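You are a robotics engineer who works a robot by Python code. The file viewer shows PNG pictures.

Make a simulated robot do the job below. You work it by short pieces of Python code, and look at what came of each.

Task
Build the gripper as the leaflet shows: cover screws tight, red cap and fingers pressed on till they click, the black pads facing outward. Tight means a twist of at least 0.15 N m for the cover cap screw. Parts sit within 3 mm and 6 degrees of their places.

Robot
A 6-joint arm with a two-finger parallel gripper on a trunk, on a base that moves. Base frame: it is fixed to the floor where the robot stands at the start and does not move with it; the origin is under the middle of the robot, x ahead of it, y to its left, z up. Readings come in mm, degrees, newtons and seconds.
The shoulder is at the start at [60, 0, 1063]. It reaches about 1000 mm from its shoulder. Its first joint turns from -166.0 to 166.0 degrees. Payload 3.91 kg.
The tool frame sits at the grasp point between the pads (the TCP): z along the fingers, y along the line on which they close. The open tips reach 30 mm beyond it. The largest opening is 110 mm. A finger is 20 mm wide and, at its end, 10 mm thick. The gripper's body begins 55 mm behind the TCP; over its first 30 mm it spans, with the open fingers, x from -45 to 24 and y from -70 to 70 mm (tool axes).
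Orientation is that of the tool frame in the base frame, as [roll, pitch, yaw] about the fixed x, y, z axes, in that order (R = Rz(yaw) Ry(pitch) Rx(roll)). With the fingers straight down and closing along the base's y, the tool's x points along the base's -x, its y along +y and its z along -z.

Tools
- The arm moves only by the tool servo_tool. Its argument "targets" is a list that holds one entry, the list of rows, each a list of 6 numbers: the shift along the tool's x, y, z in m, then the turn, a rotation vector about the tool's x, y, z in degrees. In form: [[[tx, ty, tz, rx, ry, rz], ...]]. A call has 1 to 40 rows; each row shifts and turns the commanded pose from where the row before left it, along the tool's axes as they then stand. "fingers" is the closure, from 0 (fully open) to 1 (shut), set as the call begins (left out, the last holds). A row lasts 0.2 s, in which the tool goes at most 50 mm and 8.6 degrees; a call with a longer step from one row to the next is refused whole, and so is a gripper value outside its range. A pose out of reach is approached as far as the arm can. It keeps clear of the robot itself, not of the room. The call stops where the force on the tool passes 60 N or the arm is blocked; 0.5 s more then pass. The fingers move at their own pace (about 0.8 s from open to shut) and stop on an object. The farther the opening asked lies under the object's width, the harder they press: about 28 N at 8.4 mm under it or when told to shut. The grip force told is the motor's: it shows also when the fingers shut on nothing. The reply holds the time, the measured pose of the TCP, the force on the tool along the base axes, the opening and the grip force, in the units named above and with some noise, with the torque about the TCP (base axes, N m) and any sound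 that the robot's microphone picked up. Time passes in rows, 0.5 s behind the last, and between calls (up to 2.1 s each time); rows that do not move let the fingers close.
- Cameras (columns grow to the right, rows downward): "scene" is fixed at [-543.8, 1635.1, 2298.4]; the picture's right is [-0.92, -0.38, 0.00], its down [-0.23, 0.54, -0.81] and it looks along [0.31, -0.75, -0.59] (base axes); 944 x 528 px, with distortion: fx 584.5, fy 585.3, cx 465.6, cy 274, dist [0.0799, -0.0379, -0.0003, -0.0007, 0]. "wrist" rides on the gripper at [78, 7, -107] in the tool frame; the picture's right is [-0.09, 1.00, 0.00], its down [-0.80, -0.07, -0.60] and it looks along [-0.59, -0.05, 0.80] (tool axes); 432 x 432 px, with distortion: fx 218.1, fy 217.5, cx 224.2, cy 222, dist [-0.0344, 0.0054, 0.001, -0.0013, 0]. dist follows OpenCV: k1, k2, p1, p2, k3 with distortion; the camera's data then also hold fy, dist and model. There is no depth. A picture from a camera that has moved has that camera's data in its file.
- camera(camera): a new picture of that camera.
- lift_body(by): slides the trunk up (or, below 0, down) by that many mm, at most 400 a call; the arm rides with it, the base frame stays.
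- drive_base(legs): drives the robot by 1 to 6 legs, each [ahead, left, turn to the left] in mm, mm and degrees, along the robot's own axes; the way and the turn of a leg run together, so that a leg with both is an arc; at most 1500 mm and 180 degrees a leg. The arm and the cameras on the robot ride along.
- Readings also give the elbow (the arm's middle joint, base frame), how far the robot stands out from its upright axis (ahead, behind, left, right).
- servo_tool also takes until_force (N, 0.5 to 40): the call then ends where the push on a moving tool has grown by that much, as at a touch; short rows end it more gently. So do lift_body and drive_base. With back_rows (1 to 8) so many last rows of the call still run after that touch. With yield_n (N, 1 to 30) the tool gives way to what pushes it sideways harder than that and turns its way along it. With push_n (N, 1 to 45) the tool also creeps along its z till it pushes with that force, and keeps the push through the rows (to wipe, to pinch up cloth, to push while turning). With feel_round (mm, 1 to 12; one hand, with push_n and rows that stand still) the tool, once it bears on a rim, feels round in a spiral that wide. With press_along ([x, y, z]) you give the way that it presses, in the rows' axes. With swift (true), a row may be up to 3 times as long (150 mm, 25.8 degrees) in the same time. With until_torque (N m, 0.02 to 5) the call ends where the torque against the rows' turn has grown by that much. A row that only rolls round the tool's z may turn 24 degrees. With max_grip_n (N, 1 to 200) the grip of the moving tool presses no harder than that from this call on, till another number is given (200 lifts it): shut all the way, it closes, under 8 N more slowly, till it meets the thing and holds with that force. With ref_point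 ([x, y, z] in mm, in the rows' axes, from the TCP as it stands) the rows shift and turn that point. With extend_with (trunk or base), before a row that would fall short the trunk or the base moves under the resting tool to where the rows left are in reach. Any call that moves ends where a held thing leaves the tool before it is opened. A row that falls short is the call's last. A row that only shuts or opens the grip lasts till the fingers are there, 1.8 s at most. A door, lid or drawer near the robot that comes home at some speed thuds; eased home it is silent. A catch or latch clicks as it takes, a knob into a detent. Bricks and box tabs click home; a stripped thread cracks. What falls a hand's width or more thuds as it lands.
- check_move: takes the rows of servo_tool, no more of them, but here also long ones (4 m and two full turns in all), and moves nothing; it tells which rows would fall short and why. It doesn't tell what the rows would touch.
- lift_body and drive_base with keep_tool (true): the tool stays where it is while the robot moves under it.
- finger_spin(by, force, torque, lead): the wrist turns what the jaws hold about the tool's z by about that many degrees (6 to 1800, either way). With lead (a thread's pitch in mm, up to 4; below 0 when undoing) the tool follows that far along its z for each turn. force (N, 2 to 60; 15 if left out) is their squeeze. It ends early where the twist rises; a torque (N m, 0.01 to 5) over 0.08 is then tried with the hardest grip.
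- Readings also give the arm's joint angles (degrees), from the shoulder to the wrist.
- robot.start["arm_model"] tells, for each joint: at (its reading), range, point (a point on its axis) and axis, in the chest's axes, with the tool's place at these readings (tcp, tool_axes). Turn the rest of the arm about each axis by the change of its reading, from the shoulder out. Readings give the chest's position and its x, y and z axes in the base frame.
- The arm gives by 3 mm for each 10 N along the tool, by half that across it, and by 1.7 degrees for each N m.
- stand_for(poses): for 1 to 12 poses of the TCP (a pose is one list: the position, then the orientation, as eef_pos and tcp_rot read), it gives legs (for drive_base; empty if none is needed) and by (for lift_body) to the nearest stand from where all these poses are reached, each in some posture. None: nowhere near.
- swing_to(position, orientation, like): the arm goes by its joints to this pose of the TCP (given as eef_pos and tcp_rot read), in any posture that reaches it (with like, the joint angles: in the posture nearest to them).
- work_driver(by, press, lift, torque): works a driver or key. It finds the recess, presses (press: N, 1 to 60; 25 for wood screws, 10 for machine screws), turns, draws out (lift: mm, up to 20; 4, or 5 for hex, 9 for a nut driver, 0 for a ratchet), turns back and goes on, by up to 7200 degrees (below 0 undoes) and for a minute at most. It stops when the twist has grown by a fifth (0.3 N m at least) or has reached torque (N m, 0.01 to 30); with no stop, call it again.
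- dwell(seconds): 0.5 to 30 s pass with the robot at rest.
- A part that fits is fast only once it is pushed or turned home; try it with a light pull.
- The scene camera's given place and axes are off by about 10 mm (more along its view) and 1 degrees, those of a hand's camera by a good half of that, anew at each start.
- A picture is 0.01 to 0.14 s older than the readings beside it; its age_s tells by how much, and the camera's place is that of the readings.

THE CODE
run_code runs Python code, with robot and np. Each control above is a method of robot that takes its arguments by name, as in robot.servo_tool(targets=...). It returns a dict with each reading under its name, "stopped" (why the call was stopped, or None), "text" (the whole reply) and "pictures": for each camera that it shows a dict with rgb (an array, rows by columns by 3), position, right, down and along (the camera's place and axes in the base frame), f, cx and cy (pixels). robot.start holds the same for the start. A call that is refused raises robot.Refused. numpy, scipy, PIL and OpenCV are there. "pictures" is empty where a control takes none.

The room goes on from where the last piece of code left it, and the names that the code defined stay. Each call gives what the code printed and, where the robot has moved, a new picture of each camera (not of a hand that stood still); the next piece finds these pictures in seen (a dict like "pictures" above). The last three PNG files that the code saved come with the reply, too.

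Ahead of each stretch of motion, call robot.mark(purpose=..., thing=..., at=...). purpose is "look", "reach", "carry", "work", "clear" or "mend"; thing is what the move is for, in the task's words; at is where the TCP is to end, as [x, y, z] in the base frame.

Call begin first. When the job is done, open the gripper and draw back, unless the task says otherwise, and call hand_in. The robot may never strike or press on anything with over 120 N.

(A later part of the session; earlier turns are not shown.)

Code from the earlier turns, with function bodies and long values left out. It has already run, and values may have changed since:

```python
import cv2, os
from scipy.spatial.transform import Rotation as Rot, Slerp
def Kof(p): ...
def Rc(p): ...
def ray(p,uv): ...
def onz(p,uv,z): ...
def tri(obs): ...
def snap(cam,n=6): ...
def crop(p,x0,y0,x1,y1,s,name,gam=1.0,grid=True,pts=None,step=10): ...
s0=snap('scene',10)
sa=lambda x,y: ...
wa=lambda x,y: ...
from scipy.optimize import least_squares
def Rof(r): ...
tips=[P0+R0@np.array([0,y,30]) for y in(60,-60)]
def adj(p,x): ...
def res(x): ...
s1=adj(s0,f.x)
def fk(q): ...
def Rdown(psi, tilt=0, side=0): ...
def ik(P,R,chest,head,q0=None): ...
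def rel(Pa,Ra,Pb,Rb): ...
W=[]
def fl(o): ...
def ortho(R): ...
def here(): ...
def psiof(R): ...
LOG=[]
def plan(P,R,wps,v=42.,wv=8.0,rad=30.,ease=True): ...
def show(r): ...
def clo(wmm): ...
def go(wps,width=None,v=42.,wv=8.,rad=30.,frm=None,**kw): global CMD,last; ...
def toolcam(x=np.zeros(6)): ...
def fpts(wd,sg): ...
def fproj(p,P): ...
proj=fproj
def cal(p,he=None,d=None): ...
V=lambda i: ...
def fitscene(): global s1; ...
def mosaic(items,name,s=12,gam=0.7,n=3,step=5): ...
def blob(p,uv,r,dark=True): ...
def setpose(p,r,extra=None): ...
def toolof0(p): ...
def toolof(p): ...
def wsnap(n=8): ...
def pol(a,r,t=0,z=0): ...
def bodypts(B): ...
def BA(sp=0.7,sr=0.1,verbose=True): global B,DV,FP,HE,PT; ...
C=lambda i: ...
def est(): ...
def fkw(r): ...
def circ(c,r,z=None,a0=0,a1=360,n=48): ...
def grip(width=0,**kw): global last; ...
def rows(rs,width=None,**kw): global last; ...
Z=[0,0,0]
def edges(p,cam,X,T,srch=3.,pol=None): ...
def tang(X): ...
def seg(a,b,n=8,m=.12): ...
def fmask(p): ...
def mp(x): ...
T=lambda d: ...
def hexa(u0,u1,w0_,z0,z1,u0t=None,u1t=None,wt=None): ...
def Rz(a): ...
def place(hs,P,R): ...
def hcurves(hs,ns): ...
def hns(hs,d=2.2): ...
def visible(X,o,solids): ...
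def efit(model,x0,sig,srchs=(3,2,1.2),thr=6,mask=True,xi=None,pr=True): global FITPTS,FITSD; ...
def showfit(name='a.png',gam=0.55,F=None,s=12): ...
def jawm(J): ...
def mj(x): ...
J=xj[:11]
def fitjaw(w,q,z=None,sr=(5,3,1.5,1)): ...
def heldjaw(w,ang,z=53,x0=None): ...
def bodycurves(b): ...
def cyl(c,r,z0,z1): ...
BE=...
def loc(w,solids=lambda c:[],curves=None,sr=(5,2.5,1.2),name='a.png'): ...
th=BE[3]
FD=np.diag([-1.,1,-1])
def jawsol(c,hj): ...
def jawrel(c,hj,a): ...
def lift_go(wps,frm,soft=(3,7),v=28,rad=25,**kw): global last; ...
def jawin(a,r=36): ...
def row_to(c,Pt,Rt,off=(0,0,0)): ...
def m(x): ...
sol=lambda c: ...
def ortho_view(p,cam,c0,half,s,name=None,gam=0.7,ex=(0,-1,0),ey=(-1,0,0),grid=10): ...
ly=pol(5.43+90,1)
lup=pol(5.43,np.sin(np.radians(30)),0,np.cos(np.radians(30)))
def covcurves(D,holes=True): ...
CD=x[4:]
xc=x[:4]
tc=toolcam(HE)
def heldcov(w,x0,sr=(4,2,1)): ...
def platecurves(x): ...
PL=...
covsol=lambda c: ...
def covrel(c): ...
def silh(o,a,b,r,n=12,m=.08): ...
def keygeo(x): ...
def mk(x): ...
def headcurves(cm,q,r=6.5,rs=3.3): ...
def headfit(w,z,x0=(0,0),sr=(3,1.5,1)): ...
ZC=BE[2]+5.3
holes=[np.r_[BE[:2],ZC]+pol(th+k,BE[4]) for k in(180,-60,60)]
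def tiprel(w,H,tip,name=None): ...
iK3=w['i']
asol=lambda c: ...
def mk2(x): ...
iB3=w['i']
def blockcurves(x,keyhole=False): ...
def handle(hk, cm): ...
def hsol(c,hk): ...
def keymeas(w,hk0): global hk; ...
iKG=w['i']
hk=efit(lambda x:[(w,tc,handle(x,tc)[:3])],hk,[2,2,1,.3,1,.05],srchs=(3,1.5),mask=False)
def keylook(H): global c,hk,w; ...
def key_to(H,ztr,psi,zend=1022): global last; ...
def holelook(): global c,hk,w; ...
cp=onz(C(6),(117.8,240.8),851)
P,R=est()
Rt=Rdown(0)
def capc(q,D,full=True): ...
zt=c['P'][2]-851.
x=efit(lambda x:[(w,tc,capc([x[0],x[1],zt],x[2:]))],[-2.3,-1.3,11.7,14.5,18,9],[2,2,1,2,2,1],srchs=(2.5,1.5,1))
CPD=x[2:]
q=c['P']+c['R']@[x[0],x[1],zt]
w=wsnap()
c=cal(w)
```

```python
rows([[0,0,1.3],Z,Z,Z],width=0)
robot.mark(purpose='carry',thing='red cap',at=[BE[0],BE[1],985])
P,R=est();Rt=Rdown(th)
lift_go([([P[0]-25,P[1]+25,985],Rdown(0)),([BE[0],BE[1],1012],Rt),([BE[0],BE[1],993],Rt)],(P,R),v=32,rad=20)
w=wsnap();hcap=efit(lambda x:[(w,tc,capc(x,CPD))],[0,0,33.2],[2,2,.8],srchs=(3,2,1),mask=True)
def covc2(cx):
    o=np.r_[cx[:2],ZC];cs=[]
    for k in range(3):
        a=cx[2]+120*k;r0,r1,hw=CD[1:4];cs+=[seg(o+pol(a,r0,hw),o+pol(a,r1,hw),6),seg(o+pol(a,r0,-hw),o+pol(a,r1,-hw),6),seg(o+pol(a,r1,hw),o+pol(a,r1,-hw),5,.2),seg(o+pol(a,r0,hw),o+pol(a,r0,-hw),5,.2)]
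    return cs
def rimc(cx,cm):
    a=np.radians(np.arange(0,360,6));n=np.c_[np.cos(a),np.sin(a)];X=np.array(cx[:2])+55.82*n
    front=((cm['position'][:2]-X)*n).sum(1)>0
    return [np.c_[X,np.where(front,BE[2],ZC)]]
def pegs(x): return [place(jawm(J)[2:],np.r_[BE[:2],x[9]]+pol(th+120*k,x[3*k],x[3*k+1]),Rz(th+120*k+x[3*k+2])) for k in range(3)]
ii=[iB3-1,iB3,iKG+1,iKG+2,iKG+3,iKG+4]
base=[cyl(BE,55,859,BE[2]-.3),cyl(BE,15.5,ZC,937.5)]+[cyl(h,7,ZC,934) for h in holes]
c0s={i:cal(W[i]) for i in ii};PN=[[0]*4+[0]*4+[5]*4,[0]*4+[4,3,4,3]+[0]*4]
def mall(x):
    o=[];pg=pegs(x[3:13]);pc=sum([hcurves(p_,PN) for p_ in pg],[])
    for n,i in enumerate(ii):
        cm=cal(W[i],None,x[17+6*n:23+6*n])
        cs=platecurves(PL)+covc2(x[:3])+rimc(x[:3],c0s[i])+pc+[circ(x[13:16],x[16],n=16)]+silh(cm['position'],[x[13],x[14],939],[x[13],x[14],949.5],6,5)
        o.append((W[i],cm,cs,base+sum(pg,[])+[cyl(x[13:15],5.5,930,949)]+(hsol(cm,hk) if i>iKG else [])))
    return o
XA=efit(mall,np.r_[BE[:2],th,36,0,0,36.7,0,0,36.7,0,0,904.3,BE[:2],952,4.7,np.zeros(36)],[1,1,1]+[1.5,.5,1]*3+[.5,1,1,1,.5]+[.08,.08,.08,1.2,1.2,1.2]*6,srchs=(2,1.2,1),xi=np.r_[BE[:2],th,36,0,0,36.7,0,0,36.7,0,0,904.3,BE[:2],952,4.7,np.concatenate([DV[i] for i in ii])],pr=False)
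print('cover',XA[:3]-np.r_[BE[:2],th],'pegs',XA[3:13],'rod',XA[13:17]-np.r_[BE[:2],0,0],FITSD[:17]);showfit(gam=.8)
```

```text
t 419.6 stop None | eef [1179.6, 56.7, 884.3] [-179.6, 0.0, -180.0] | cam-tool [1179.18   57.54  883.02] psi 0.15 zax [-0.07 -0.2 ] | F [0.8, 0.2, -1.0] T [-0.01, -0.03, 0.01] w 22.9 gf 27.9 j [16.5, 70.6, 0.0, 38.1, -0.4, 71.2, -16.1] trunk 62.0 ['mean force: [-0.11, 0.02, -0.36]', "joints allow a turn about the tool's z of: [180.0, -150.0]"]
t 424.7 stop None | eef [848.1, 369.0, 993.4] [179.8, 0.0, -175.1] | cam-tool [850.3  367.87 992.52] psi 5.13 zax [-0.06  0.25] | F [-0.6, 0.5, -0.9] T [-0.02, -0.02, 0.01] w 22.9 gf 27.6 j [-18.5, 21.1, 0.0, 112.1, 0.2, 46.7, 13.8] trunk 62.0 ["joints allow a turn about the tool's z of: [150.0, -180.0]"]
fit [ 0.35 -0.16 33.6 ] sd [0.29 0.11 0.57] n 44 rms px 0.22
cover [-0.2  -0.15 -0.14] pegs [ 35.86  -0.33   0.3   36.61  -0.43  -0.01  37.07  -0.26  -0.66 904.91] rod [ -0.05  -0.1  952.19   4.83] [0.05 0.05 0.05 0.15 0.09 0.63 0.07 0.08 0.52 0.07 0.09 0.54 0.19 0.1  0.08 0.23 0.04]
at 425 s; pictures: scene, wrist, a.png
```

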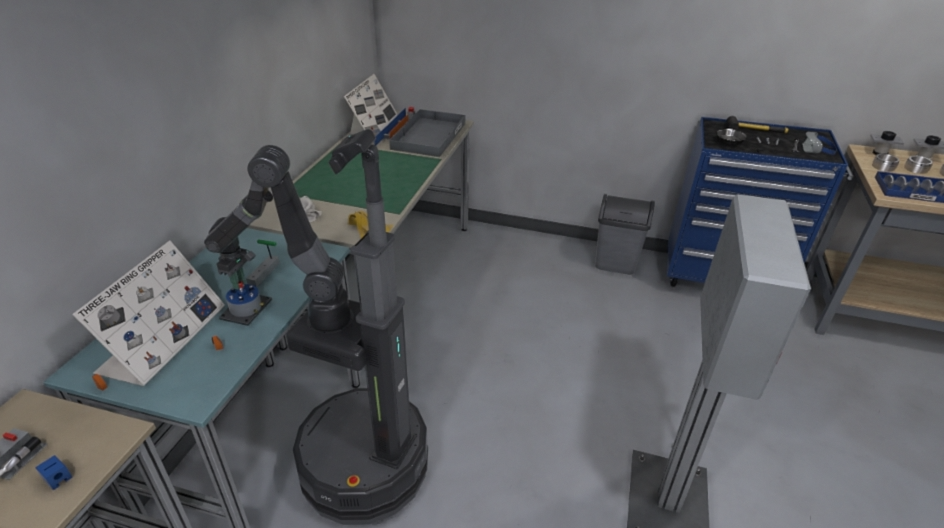

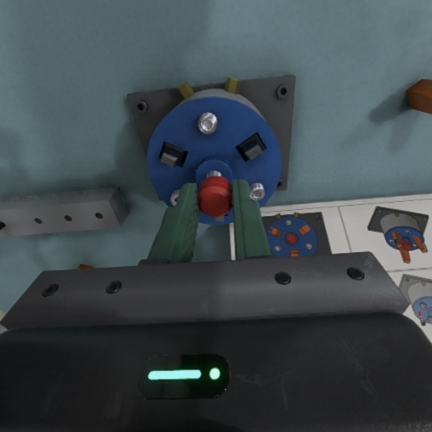

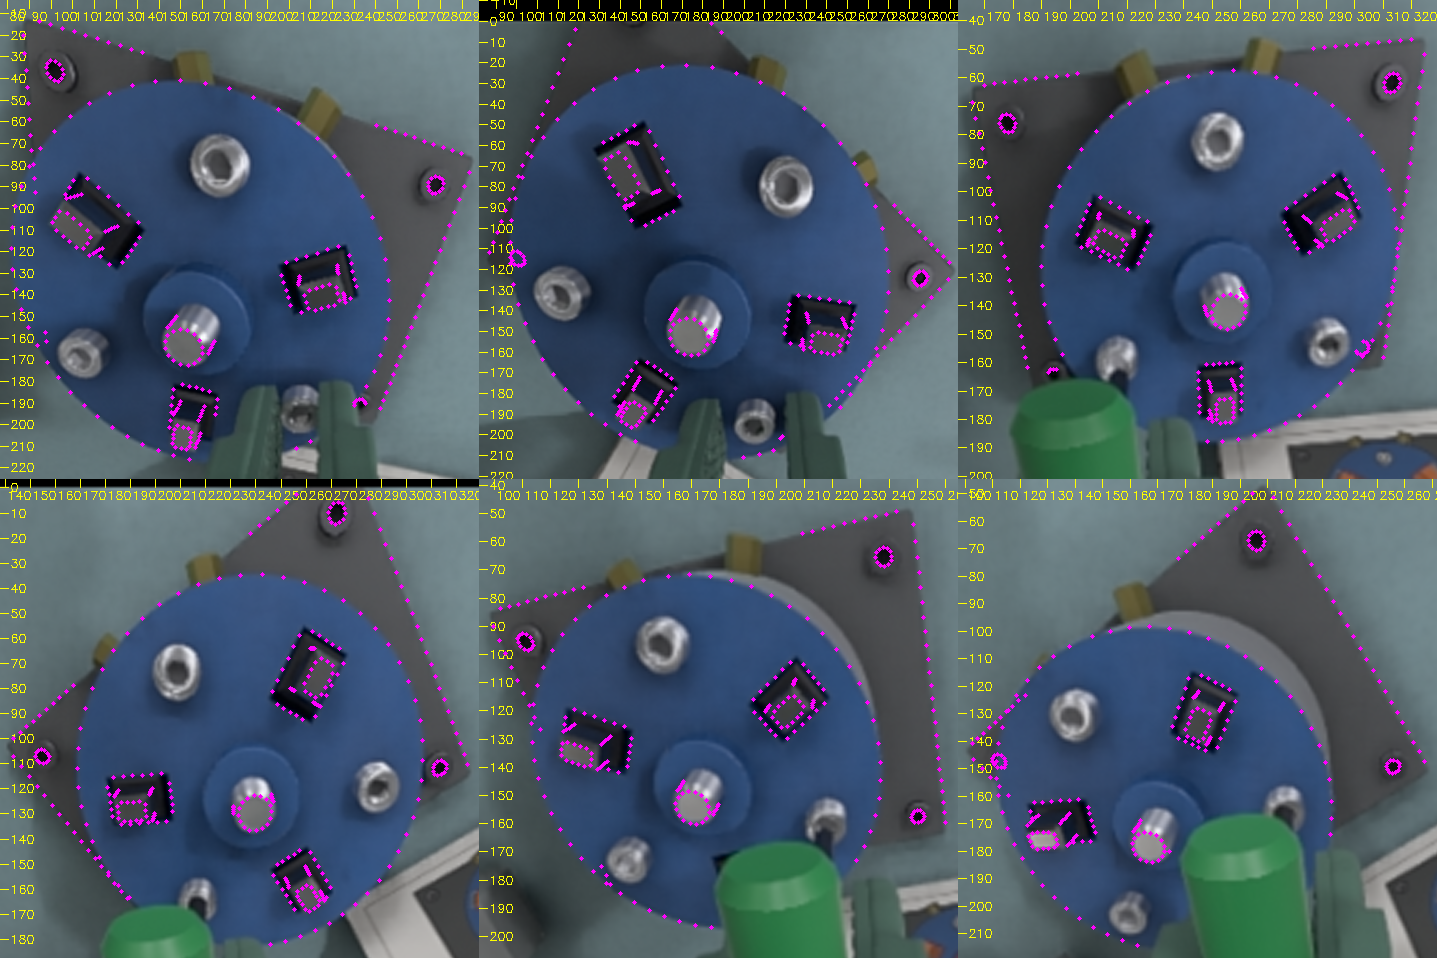

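```python
ROD=XA[13:16].copy();PG=pegs(XA[3:13]);extra=[]
def loc2(w,held=lambda c:[],name=None):
    return loc(w,lambda c:base+sum(PG,[])+[cyl(ROD,6.3,930,952.5)]+extra+held(c),platecurves(PL)+covc2(XA[:3])+rimc(XA[:3],cal(w)),name=name)
capsol=lambda c:place([cyl(hcap,13,hcap[2]+1,hcap[2]-20)],c['P'],c['R'])
def caplook(name=None):
    global w,c,hcap
    w=wsnap();c=loc2(w,capsol,name);h=efit(lambda x:[(w,tc,capc(x,CPD))],hcap,[.3,2,3],srchs=(4,2,1));d=c['R'].T@(ROD-c['P'])-h;print('rod top - cap bottom',d);return d
c=loc2(w,capsol);d=c['R'].T@(ROD-c['P'])-hcap;print(d)
rows([[d[0]*.9,d[1]*.9,d[2]-1.5]])
d=caplook()
rows([[d[0]*.7,d[1]*.7,0.8]]+[[0,0,1.5]]*12,until_force=5)
d=caplook('a.png')
```

```text
fit [ 0.04 -0.07  0.05 -0.71  0.66 -0.26] sd [0.05 0.06 0.04 0.11 0.1  0.13] n 174 rms px 0.21
pose [848.49 369.1  992.7 ] psi 5.07 tilt [0.03 0.26]
[-0.42 -1.88  6.9 ]
t 425.4 stop None | eef [848.7, 367.8, 985.9] [179.9, 0.0, -175.1] | cam-tool [848.83 367.55 986.14] psi 5.18 zax [-0.04  0.21] | F [0.8, 0.1, 0.0] T [0.01, 0.0, 0.03] w 22.9 gf 28.2 j [-18.2, 22.0, 0.0, 112.4, 0.2, 45.5, 13.5] trunk 62.0 ["joints allow a turn about the tool's z of: [160.0, -180.0]"]
fit [ 0.06 -0.05  0.    0.32 -0.25  0.32] sd [0.05 0.06 0.04 0.1  0.09 0.13] n 172 rms px 0.21
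pose [849.08 367.42 986.34] psi 5.04 tilt [0.02 0.21]
fit [ 0.27 -0.18 33.77] sd [0.25 0.1  0.5 ] n 42 rms px 0.21
rod top - cap bottom [ 0.08 -0.07  0.38]
t 426.9 stop stopped in row 5: the force on the tool changed by as much as was asked; the commanded pose now lies on the row's line, as far along as the tool got | eef [849.5, 367.6, 983.6] [179.9, 0.0, -175.1] | cam-tool [851.28 367.32 983.53] psi 5.12 zax [-0.13  0.12] | F [-1.1, -0.5, -0.7] T [0.0, 0.04, 0.04] w 22.9 gf 28.0 j [-18.2, 22.5, 0.0, 112.4, 0.2, 45.0, 13.5] trunk 62.0 ["joints allow a turn about the tool's z of: [160.0, -180.0]", "stopped in row 5: the force on the tool changed by as much as was asked; the commanded pose now lies on the row's line, as far along as the tool got"]
fit [ 0.05 -0.05  0.05 -0.49  0.07 -0.37] sd [0.05 0.06 0.04 0.1  0.09 0.13] n 167 rms px 0.22
pose [849.9  367.53 983.19] psi 5.06 tilt [-0.02  0.16]
fit [ 0.37 -0.17 33.58] sd [0.24 0.1  0.48] n 44 rms px 0.25
rod top - cap bottom [ 0.77 -0.08 -2.58]
at 427 s; pictures: scene, wrist, a.png
```

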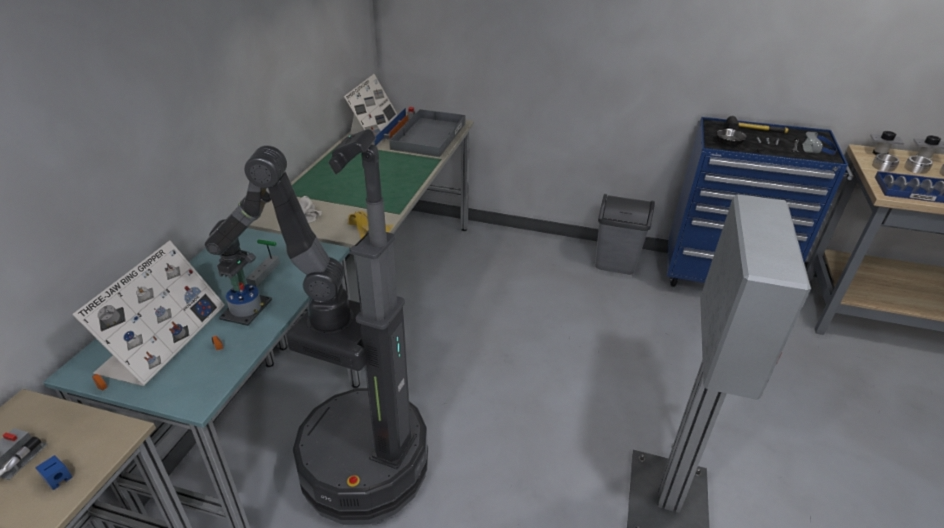

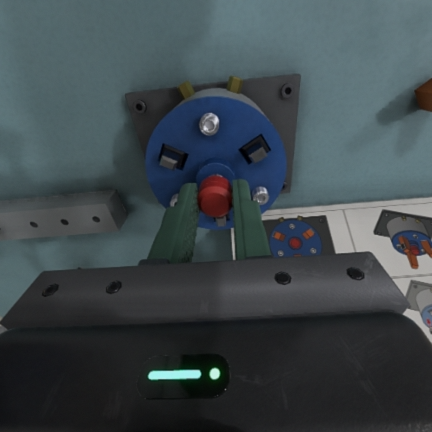

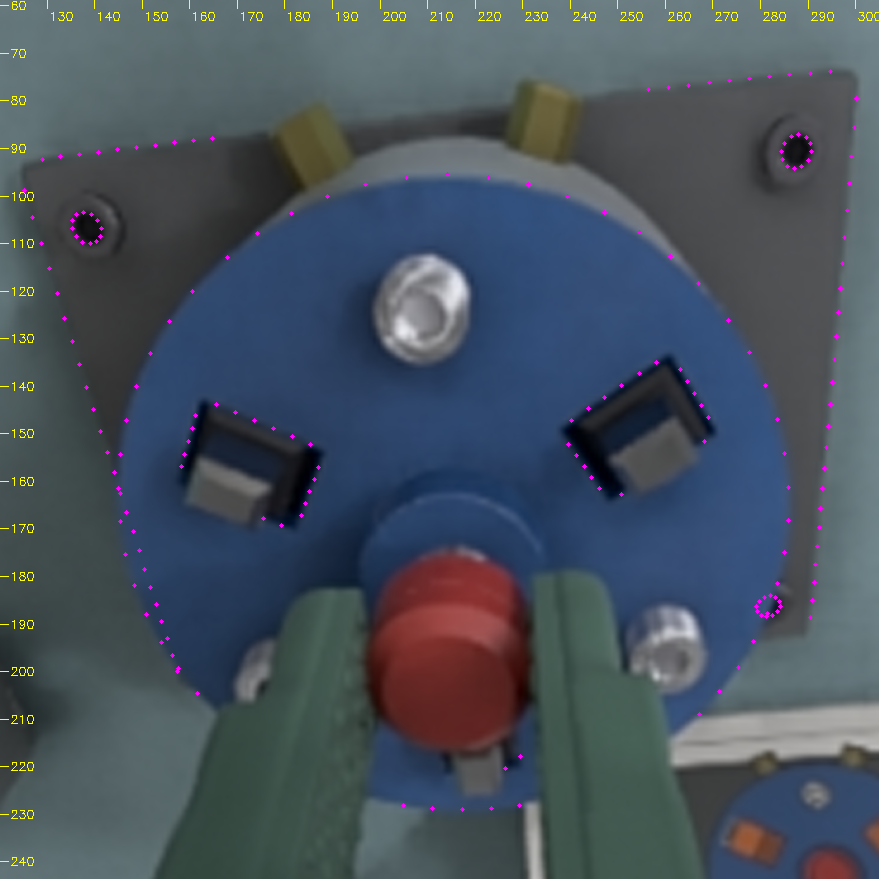

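```python
robot.mark(purpose='work',thing='red cap',at=[BE[0],BE[1],972])
rows([[0.6,0,0.5]]+[[0,0,1.3]]*15,until_force=25)
d=caplook('a.png')
```

```text
t 430.6 stop stopped in row 16: the force on the tool changed by as much as was asked; the commanded pose now lies on the row's line, as far along as the tool got | eef [849.1, 366.9, 974.6] [179.9, 0.2, -175.0] | cam-tool [850.28 367.01 975.84] psi 5.09 zax [0.25 0.19] | F [-1.2, -0.2, -1.2] T [0.0, 0.02, -0.04] w 22.9 gf 27.8 j [-18.3, 23.5, 0.0, 113.2, 0.1, 43.1, 13.6] trunk 62.0 ["joints allow a turn about the tool's z of: [160.0, -180.0]", 'heard: snap', "stopped in row 16: the force on the tool changed by as much as was asked; the commanded pose now lies on the row's line, as far along as the tool got"]
fit [ 0.04 -0.07  0.06 -0.4   0.64 -0.63] sd [0.05 0.06 0.04 0.09 0.08 0.12] n 174 rms px 0.22
pose [849.29 367.59 974.59] psi 5.11 tilt [0.29 0.2 ]
fit [ 0.62 -0.03 32.18] sd [0.24 0.11 0.45] n 45 rms px 0.27
rod top - cap bottom [ 0.05 -0.31 -9.78]
at 431 s; pictures: scene, wrist, a.png
```

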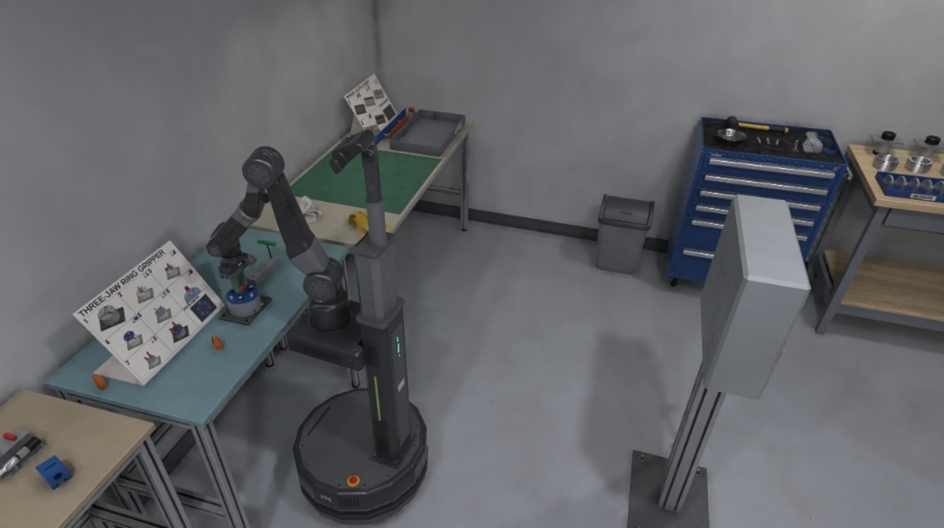

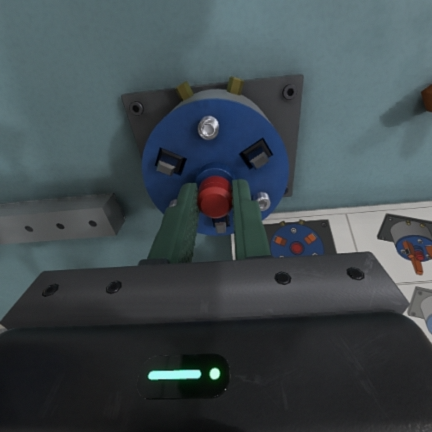

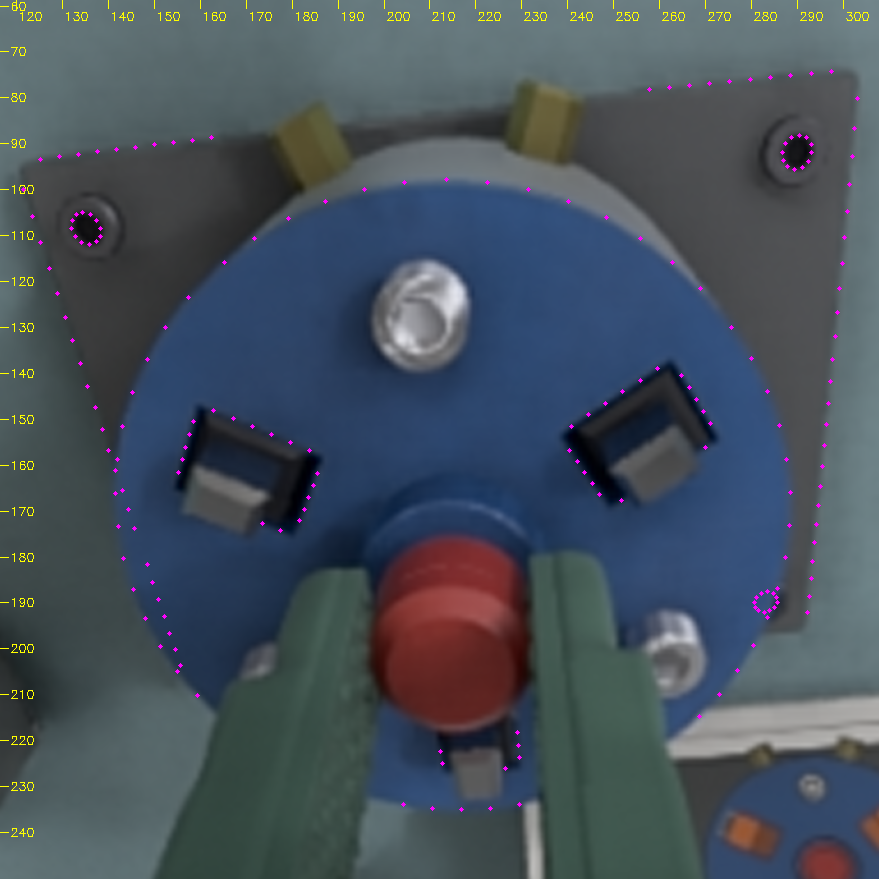

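```python
rows([[0.2,0,-1.1],[0,0,-1.1],Z,Z,Z])
def fingm(D):
    a,hw,h1,h2,t,pt,pw,p0,p1=D
    return [hexa(-a,a,hw,0,h1),hexa(-a,a,hw,h1,h2,a-t),hexa(a,a+pt,pw,p0,p1)]
FDm=np.array([11,8,18,54,11,2.5,6.5,34,52.]);FN=hns(fingm(FDm),2.5)
FN[0][4:8]=[0,0,0,0];FN[1][:4]=[0,0,0,0]
cb=[C(12),C(iB3),C(iKG+3)]
for uvs in ([(267,91),(378,235.5),(397,58.5)],[(303,88),(393,235.7),(416,42)],[(266,120),(372.5,244.5),(403,71)],[(300.5,116.5),(387.5,244.5),(422,54)]): print('B',tri(list(zip(cb,uvs))))
for uvs in ([(88.5,206.7),(121.5,182.3),(34.3,190.7)],[(105.5,210.3),(132.5,185),(36.3,206)],[(105.6,226.3),(132,196),(10,199)]): print('A',tri(list(zip([C(4),C(6),C(iK3)],uvs))))
```

```text
t 431.6 stop None | eef [848.7, 368.4, 976.8] [-180.0, 0.3, -175.0] | cam-tool [849.63 367.1  975.08] psi 5.13 zax [0.28 0.06] | F [1.0, -1.2, -5.2] T [-0.06, -0.03, 0.01] w 22.9 gf 28.6 j [-18.5, 23.3, 0.0, 113.4, -0.1, 43.0, 13.9] trunk 62.0 ['mean force: [1.1, -1.82, -4.8]', "joints allow a turn about the tool's z of: [160.0, -180.0]"]
B (array([800.27, 564.01, 901.14]), [0.75, 0.59, 0.33])
B (array([789.68, 576.17, 900.93]), [0.9, 0.58, 0.51])
B (array([809.71, 572.29, 900.94]), [0.82, 0.51, 0.67])
B (array([798.5 , 584.59, 900.61]), [0.85, 0.64, 0.57])
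A (array([1043.8 ,  134.56,  901.67]), [0.59, 0.55, 0.12])
A (array([1048.5 ,  146.17,  901.46]), [0.47, 0.55, 0.12])
A (array([1063.02,  140.5 ,  901.92]), [0.86, 0.85, 0.18])
at 432 s; pictures: scene, wrist
```

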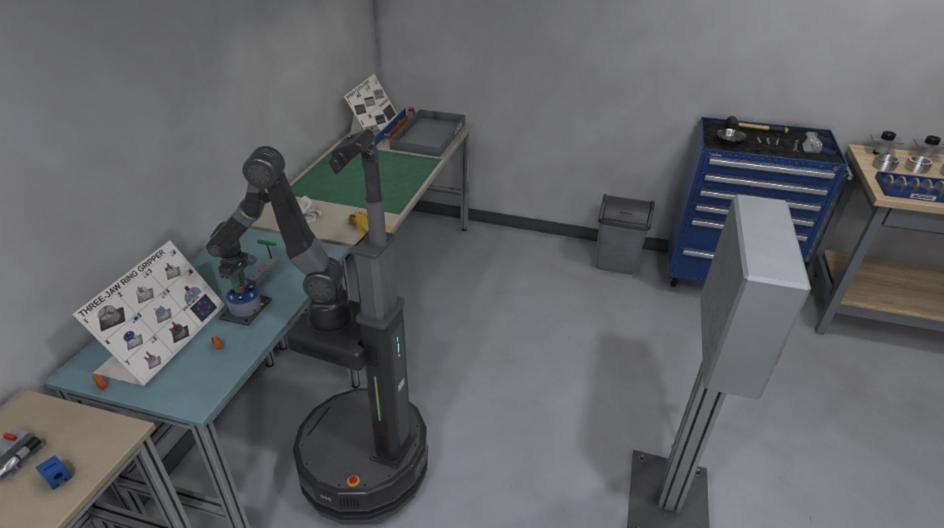

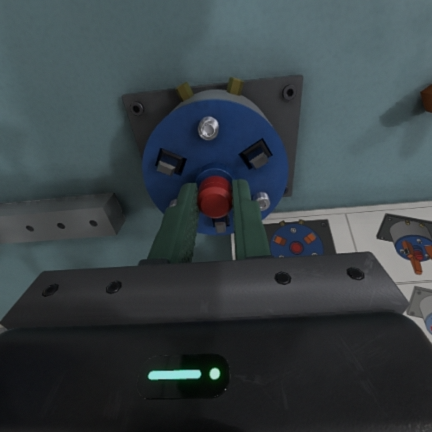

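```python
FDm=np.array([11,8,18,50,12,2.5,6.5,31,49.])
vsF=[(12,iB3,iKG+3),(4,6,iK3)];allv=[i for v in vsF for i in v]
def mf(x):
    o=[]
    for k,vs in enumerate(vsF):
        q=x[9+3*k:12+3*k];hs=place(fingm(x[:9]),[q[0],q[1],851.],Rz(q[2]));cs=hcurves(hs,FN)
        for i in vs:
            n=allv.index(i);cm=cal(W[i],None,DV.get(i,np.zeros(6))+np.r_[0,0,0,x[15+3*n:18+3*n]])
            o.append((W[i],cm,cs,hs+([np.vstack([cyl([895,90.7],11,951,972),cyl([974,98],11,951,972)])] if i==iK3 else [])))
    return o
xf=efit(mf,np.r_[FDm,796,571,42.4,1055.1,141.9,-112,np.zeros(18)],[1,1,3,2,1,1,1,3,2]+[2,2,3]*2+[.7]*18,srchs=(3,2,1));showfit(gam=.8)
FDm=xf[:9];fB=xf[9:12];fA=xf[12:15]
sN=snap('scene',16);sN.update({k:s1[k] for k in('position','right','down','along')})
mosaic([(sN,100,381,12,None),(sN,217,343,12,proj(sN,np.vstack(place(fingm(FDm),[fB[0],fB[1],851],Rz(fB[2]))))),(sN,240,259,12,proj(sN,np.vstack(place(fingm(FDm),[fA[0],fA[1],851],Rz(fA[2]))))),(W[0],330,146,15,None)],'b.png')
```

```text
fit [  10.87    7.95   23.27   51.43   11.99    3.45    6.48   31.     50.36  795.86  570.01   41.93 1055.14  142.5  -111.92    0.73   -0.6     0.62   -0.47
    0.57    0.64   -0.24    0.15   -0.75   -0.33    0.36    0.03    0.33   -0.43    0.31    0.      0.      0.  ] sd [0.04 0.03 0.41 0.16 0.07 0.15 0.16 3.   0.35 0.4  0.45 0.22 0.52 0.52 0.4  0.4  0.44 0.36 0.4  0.51 0.43 0.4  0.46 0.52 0.51 0.51 0.42 0.51 0.51 0.57 0.7
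 0.7  0.7 ] n 500 rms px 0.15
at 432 s; pictures: a.png, b.png
```

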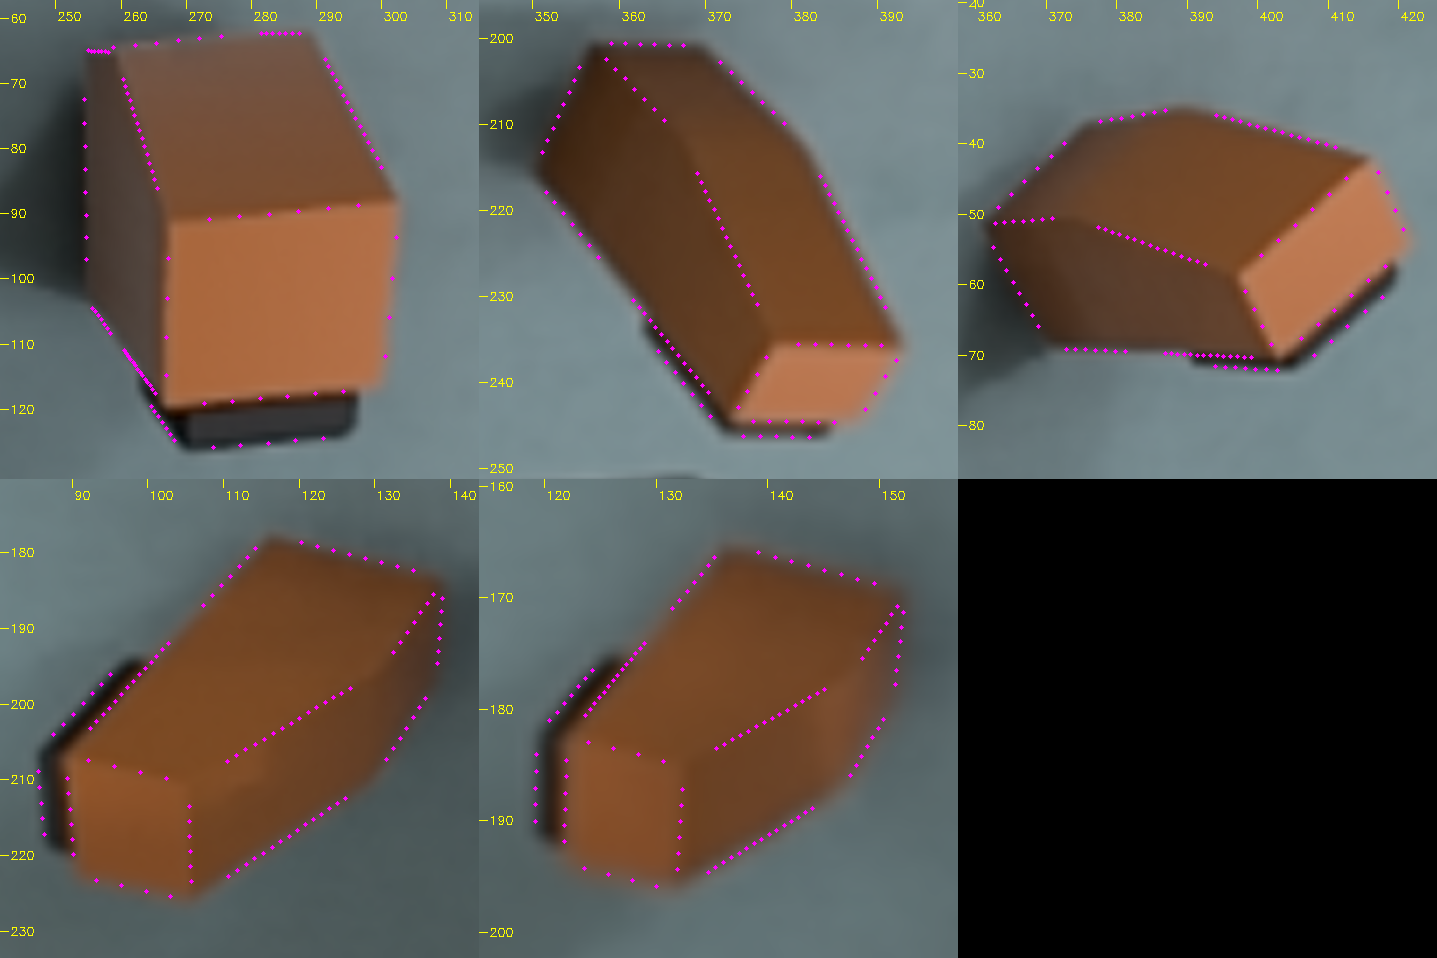

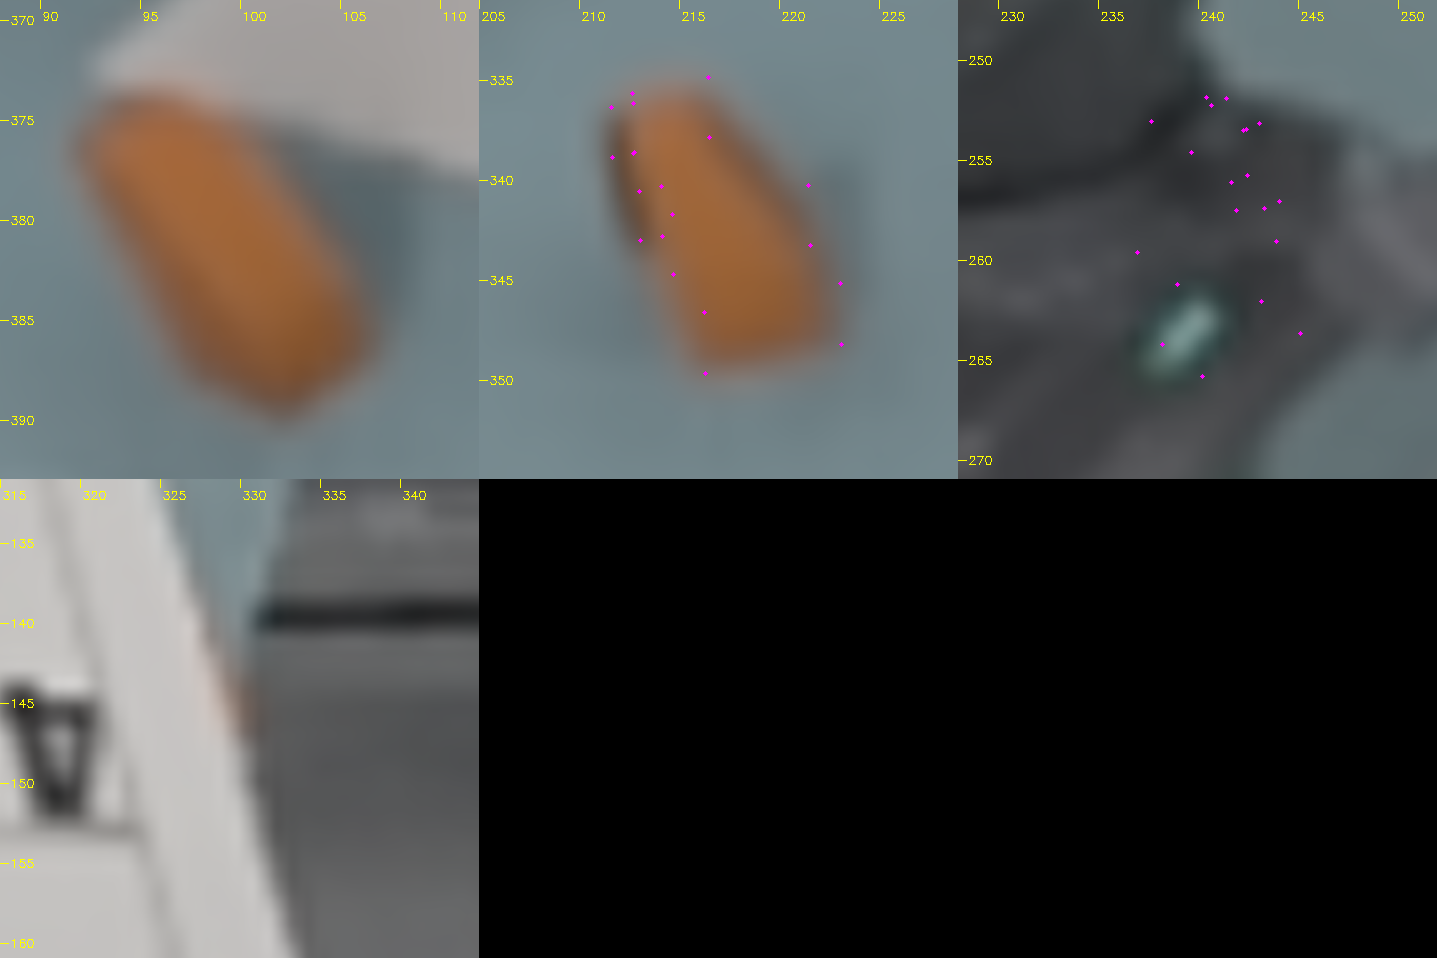

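```python
# refine the scene camera on points now known well
LB=PT['lf1']+420*ly
ptsS=[(PT['bFL'],(246.1,319.9)),(PT['bBL'],(222.6,314.7)),(PT['bFR'],(267,297.4)),(PT['hF'],(251.6,296.4)),(PT['hL'],(231.6,299)),(tips[0],(303,269.5)),(tips[1],(319.5,249.3)),([1177.8,56.5,861],(229.8,245)),([934.4,94.2,961.8],(267.3,242.2))]
def ms(x):
    cm=adj(s0,x);hs=place(fingm(FDm),[fB[0],fB[1],851],Rz(fB[2]));ha=place(fingm(FDm),[fA[0],fA[1],851],Rz(fA[2]))
    a=np.radians(np.arange(0,360,6));n=np.c_[np.cos(a),np.sin(a)];X=xc[:2]+55.82*n;fr=((s0['position'][:2]-X)*n).sum(1)>0
    return [(s0,cm,hcurves(hs[:2],FN)+hcurves(ha[:2],FN)+[np.c_[X,np.where(fr,851,856)]]+bodycurves(BE)[:1],hs+ha)]
f=least_squares(lambda x:np.r_[(proj(adj(s0,x),[p for p,u in ptsS])-np.array([u for p,u in ptsS])).ravel()/.4,x[:3]/.7,x[3:]/10],np.zeros(6))
xs=efit(ms,f.x,[.1]*3+[4]*3,srchs=(2,1.2,1),mask=False);s1=adj(s0,xs);sN.update({k:s1[k] for k in('position','right','down','along')})
q0=onz(s1,(102,385.5),851);print(q0)
from scipy.ndimage import gaussian_filter
from scipy.optimize import minimize
x0_,y0_=86,367;patch=sN['rgb'][y0_:y0_+28,x0_:x0_+28];og=np.clip((patch[...,0]-patch[...,2]+5)/(patch.sum(2)/3+1),0,None)
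def rend(q):
    m=np.zeros((28*8,28*8),np.uint8)
    for h in place(fingm(FDm)[:2],[q[0],q[1],851],Rz(q[2])):
        u=(proj(s1,h)-[x0_-.5,y0_-.5])*8-.5;cv2.fillConvexPoly(m,cv2.convexHull(np.round(u*16).astype(np.int32)),255,cv2.LINE_AA,4)
    return gaussian_filter(cv2.resize(m,(28,28),interpolation=cv2.INTER_AREA)/255.,1.0)
def cost(q):
    m=rend(q);k=(m*og).sum()/(m*m).sum();return ((k*m-og)**2).sum()
out=[]
for a_ in range(-180,180,15):
    f=minimize(lambda q:cost([q[0],q[1],a_]),q0[:2],method='Nelder-Mead',options={'initial_simplex':q0[:2]+np.array([[0,0],[3,0],[0,3]]),'xatol':.1,'fatol':.01});out.append((round(f.fun,2),a_,f.x))
for o in sorted(out,key=lambda o:o[0])[:8]: print(o)
b=sorted(out,key=lambda o:o[0])[0];fC=np.r_[b[2],b[1]]
mosaic([(sN,100,381,12,proj(sN,np.vstack(place(fingm(FDm),[fC[0],fC[1],851],Rz(fC[2])))))],'a.png',n=1)
print('leaflet BL',LB,tri([(C(0),(306.5,65.6)),(s1,sa(455,700))]),'TL',[onz(s1,sa(172,415),z) for z in(1100,1113,1125)],LB+297*lup)
print('C rel. to leaflet corner',Rz(-th)@(np.r_[fC[:2],851]-LB))
```

```text
fit [ 0.34  0.92 -0.41  3.88  6.74 -5.06] sd [0.08 0.08 0.08 3.42 3.38 3.33] n 50 rms px 0.34
[1012.64  849.32  851.  ]
(np.float64(3.74), -15, array([1006.38,  853.87]))
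(np.float64(4.55), 60, array([1007.15,  852.67]))
(np.float64(4.79), 165, array([1010.35,  852.53]))
(np.float64(5.09), 0, array([1006.45,  853.49]))
(np.float64(5.53), 135, array([1009.67,  851.7 ]))
(np.float64(7.43), 75, array([1007.49,  851.78]))
(np.float64(7.6), 150, array([1010.16,  852.03]))
(np.float64(8.42), 45, array([1006.54,  852.88]))
leaflet BL [894.27 798.88 856.3 ] (array([893.76, 800.42, 854.29]), [0.62, 0.62]) TL [array([1062.46,  803.98, 1100.  ]), array([1045.01,  813.1 , 1113.  ]), array([1028.9 ,  821.53, 1125.  ])] [1042.1   812.93 1113.51]
C rel. to leaflet corner [116.81  44.14  -5.3 ]
at 432 s; pictures: a.png
```

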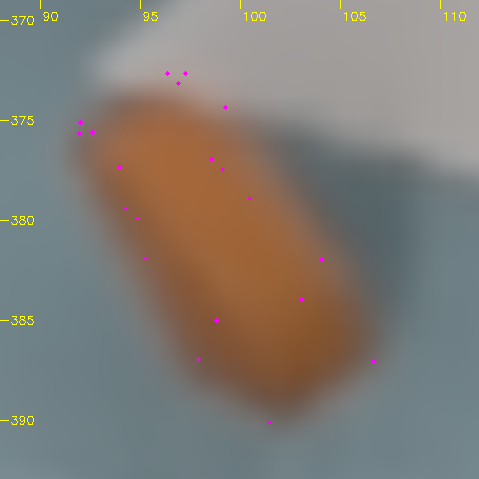

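```python
robot.mark(purpose='clear',thing='red cap',at=[BE[0],BE[1],1005])
rows([[0,0,1.4],Z,Z],width=33)
P,R=est();Rt=Rdown(fB[2])
robot.mark(purpose='reach',thing='finger',at=[fB[0],fB[1],893])
lift_go([([P[0],P[1],1005],Rdown(th)),([fB[0],fB[1],975],Rt),([fB[0],fB[1],908],Rt)],(P,R),soft=(8,),v=32,rad=12)
w=wsnap();c=cal(w)
def fingfit(w,x0,sig=(3,3,1,.3,.3,3),sr=(6,3,1.5,1)):
    def m(x):
        hs=place(fingm(FDm),x[:3],FD@Rot.from_euler('xyz',x[3:],degrees=True).as_matrix());return [(w,tc,hcurves(hs,FN),hs)]
    return efit(m,x0,sig,srchs=sr)
def fing0(c,f): return np.r_[c['R'].T@(np.r_[f[:2],851]-c['P']),Rot.from_matrix(FD.T@c['R'].T@Rz(f[2])).as_euler('xyz',degrees=True)]
hf=fingfit(w,fing0(c,fB));showfit(s=20,gam=.8)
```

```text
t 432.5 stop None | eef [848.3, 368.5, 976.6] [-180.0, 0.3, -175.0] | cam-tool [849.19 367.08 974.85] psi 5.14 zax [0.26 0.04] | F [-0.2, -0.3, 0.3] T [0.02, 0.05, -0.01] w 32.8 gf 0.0 j [-18.4, 23.3, 0.0, 113.4, -0.1, 43.0, 13.9] trunk 62.0 ['mean force: [-0.03, -0.31, -0.4]', "joints allow a turn about the tool's z of: [160.0, -180.0]"]
t 435.5 stop None | eef [792.8, 570.1, 908.0] [179.8, -0.1, -138.0] | cam-tool [793.43 567.67 907.53] psi 42.06 zax [-0.2   0.06] | F [-0.2, 0.0, 0.2] T [-0.04, -0.01, 0.02] w 32.8 gf 0.0 j [-50.4, 36.0, 0.0, 110.0, 0.1, 33.9, 8.7] trunk 62.0 ["joints allow a turn about the tool's z of: [160.0, -180.0]"]
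fit [-1.93 -0.52 56.96 -0.88  0.01 -1.86] sd [0.23 0.08 0.4  0.13 0.21 0.27] n 102 rms px 0.19
at 435 s; pictures: scene, wrist, a.png
```

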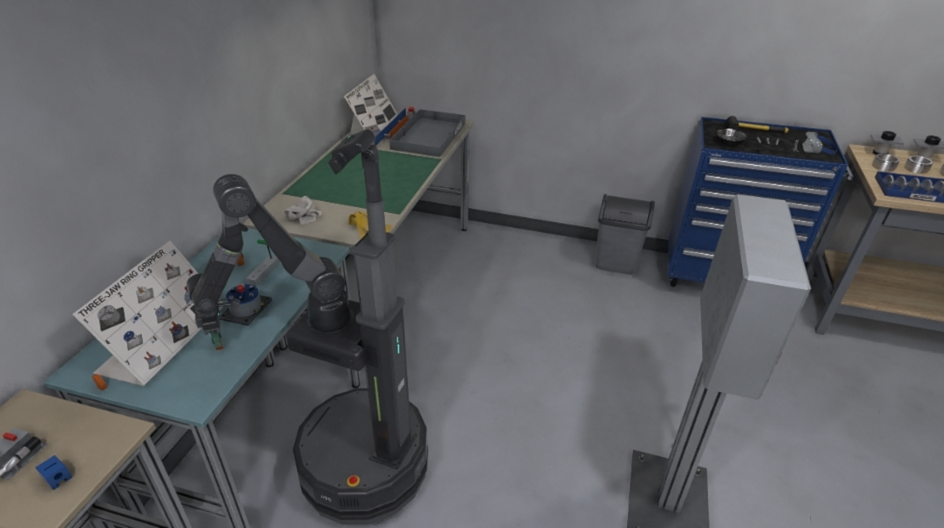

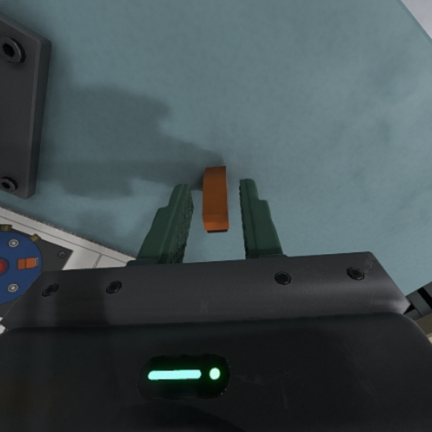

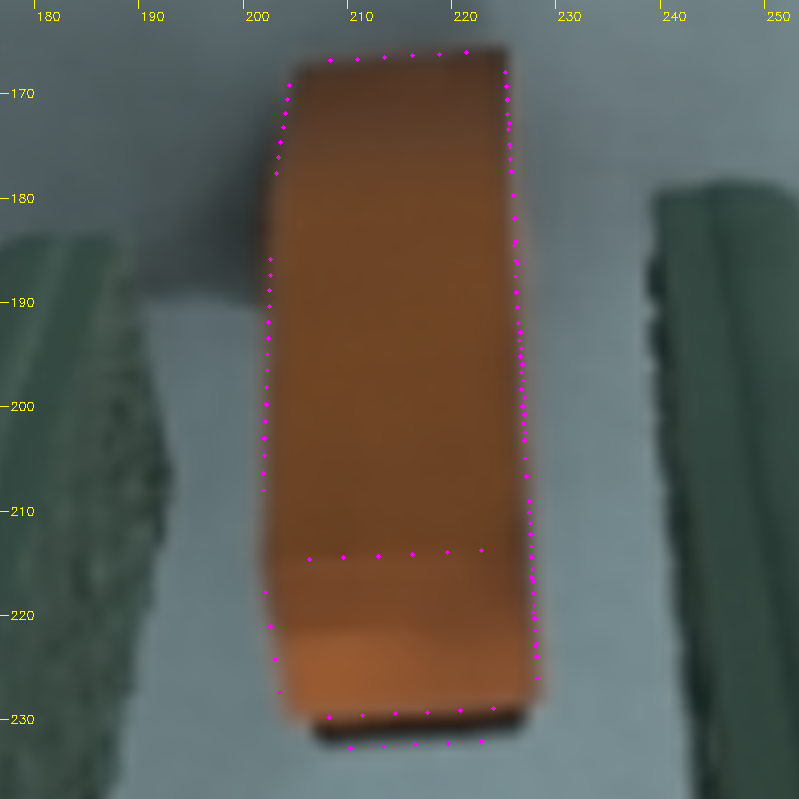

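```python
def fingfit(w,x0,sig=(3,3,1,.3,.3,3),sr=(6,3,1.5,1),Rb=None,xi=None):
    Rb=FD if Rb is None else Rb
    geo=lambda x:place(fingm(FDm),x[:3],Rb@Rot.from_euler('xyz',x[3:],degrees=True).as_matrix())
    hs=geo(np.array(x0 if xi is None else xi,float));hull=cv2.convexHull(proj(tc,np.vstack(hs[:2])).astype(np.float32));cs=hcurves(hs[:2],FN)
    keep=[i for i,c_ in enumerate(cs) if abs(cv2.pointPolygonTest(hull,tuple(float(v) for v in proj(tc,c_.mean(0))[0]),True))<.15]
    def m(x):
        hs=geo(x);cs=hcurves(hs[:2],FN);return [(w,tc,[cs[i] for i in keep]+[seg(hs[1][4],hs[1][7],6,.2)],hs)]
    return efit(m,x0,sig,srchs=sr,xi=xi)
hf=fingfit(w,fing0(c,fB))
rows([[hf[0]*.85,hf[1]*.85,7.5],[0,0,hf[2]-43-7.5]])
grip(0)
w=wsnap();zb=np.mean([LOG[-1][0]['eef_pos'][2],LOG[-2][0]['eef_pos'][2],LOG[-1][1][2],LOG[-2][1][2]])-851
hf=fingfit(w,[0,0,zb,0,0,0],(2,.3,.8,.2,.3,.3),(3,1.5,1));showfit('b.png',s=20,gam=.8)
def pegtop(k): return np.r_[BE[:2],XA[12]+J[10]]+pol(th+120*k,XA[3+3*k],XA[4+3*k])
k=1;G=pegtop(k);a=th+120*k;Rt=Rdown(a)
robot.mark(purpose='carry',thing='finger',at=[G[0],G[1],968])
P,R=est()
lift_go([([P[0]+3,P[1]-20,975],Rdown(55)),([G[0],G[1],1015],Rt),([G[0],G[1],G[2]+hf[2]+7],Rt)],(P,R),v=30,rad=20)
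fsol=lambda c:place(place([h*1.06 for h in fingm(FDm)],hf[:3],FD@Rz(hf[5])),c['P'],c['R'])
extra=[cyl(ROD,12.5,941,962.5)]
def peglook(name=None):
    global w,c
    w=wsnap();c=loc2(w,fsol,name);d=c['R'].T@(G-c['P'])-hf[:3];print('peg top - finger bottom',d,'dpsi',(psiof(c['R'])+hf[5]-a+180)%360-180);return d
d=peglook('a.png')
```

```text
fit [-4.1  -0.85 56.9  -0.92 -0.02 -0.59] sd [0.65 0.12 0.76 0.16 0.29 0.54] n 61 rms px 0.19
t 436.4 stop None | eef [797.4, 572.3, 894.4] [179.9, -0.1, -138.0] | cam-tool [797.23 570.75 893.97] psi 42.09 zax [-0.18  0.09] | F [0.0, 1.0, 0.2] T [-0.01, -0.01, -0.01] w 32.8 gf 0.0 j [-50.3, 38.2, 0.0, 109.7, 0.1, 32.0, 8.6] trunk 62.0 ["joints allow a turn about the tool's z of: [160.0, -180.0]"]
t 437.8 stop None | eef [797.9, 570.3, 894.6] [179.9, -0.2, -138.0] | cam-tool [796.32 571.28 894.57] psi 42.17 zax [-0.21 -0.  ] | F [0.5, 0.4, -0.3] T [-0.04, 0.03, -0.03] w 15.4 gf 28.3 j [-50.2, 38.1, 0.0, 109.7, 0.1, 32.2, 8.5] trunk 62.0 ['mean force: [0.01, 0.12, 0.03]', "joints allow a turn about the tool's z of: [160.0, -180.0]"]
fit [ 0.48 -0.32 42.96  0.01  0.04  0.04] sd [0.52 0.16 0.58 0.2  0.29 0.3 ] n 12 rms px 0.11
t 441.7 stop None | eef [828.1, 399.5, 993.0] [-180.0, -0.1, -54.5] | cam-tool [826.86 398.2  991.23] psi 125.54 zax [ 0.   -0.23] | F [-0.1, 0.3, -0.6] T [-0.01, 0.05, -0.01] w 15.4 gf 28.5 j [-24.8, 19.9, 0.0, 114.6, -0.2, 45.4, -100.1] trunk 62.0 ["joints allow a turn about the tool's z of: [270.0, -70.0]"]
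fit [ 0.   -0.08  0.06  0.83  0.11 -1.47] sd [0.06 0.06 0.05 0.1  0.09 0.12] n 137 rms px 0.17
pose [828.31 398.96 990.64] psi 125.58 tilt [ 0.11 -0.16]
peg top - finger bottom [0.38 1.48 6.89] dpsi 0.19006512914779705
at 442 s; pictures: scene, wrist, b.png, a.png
```

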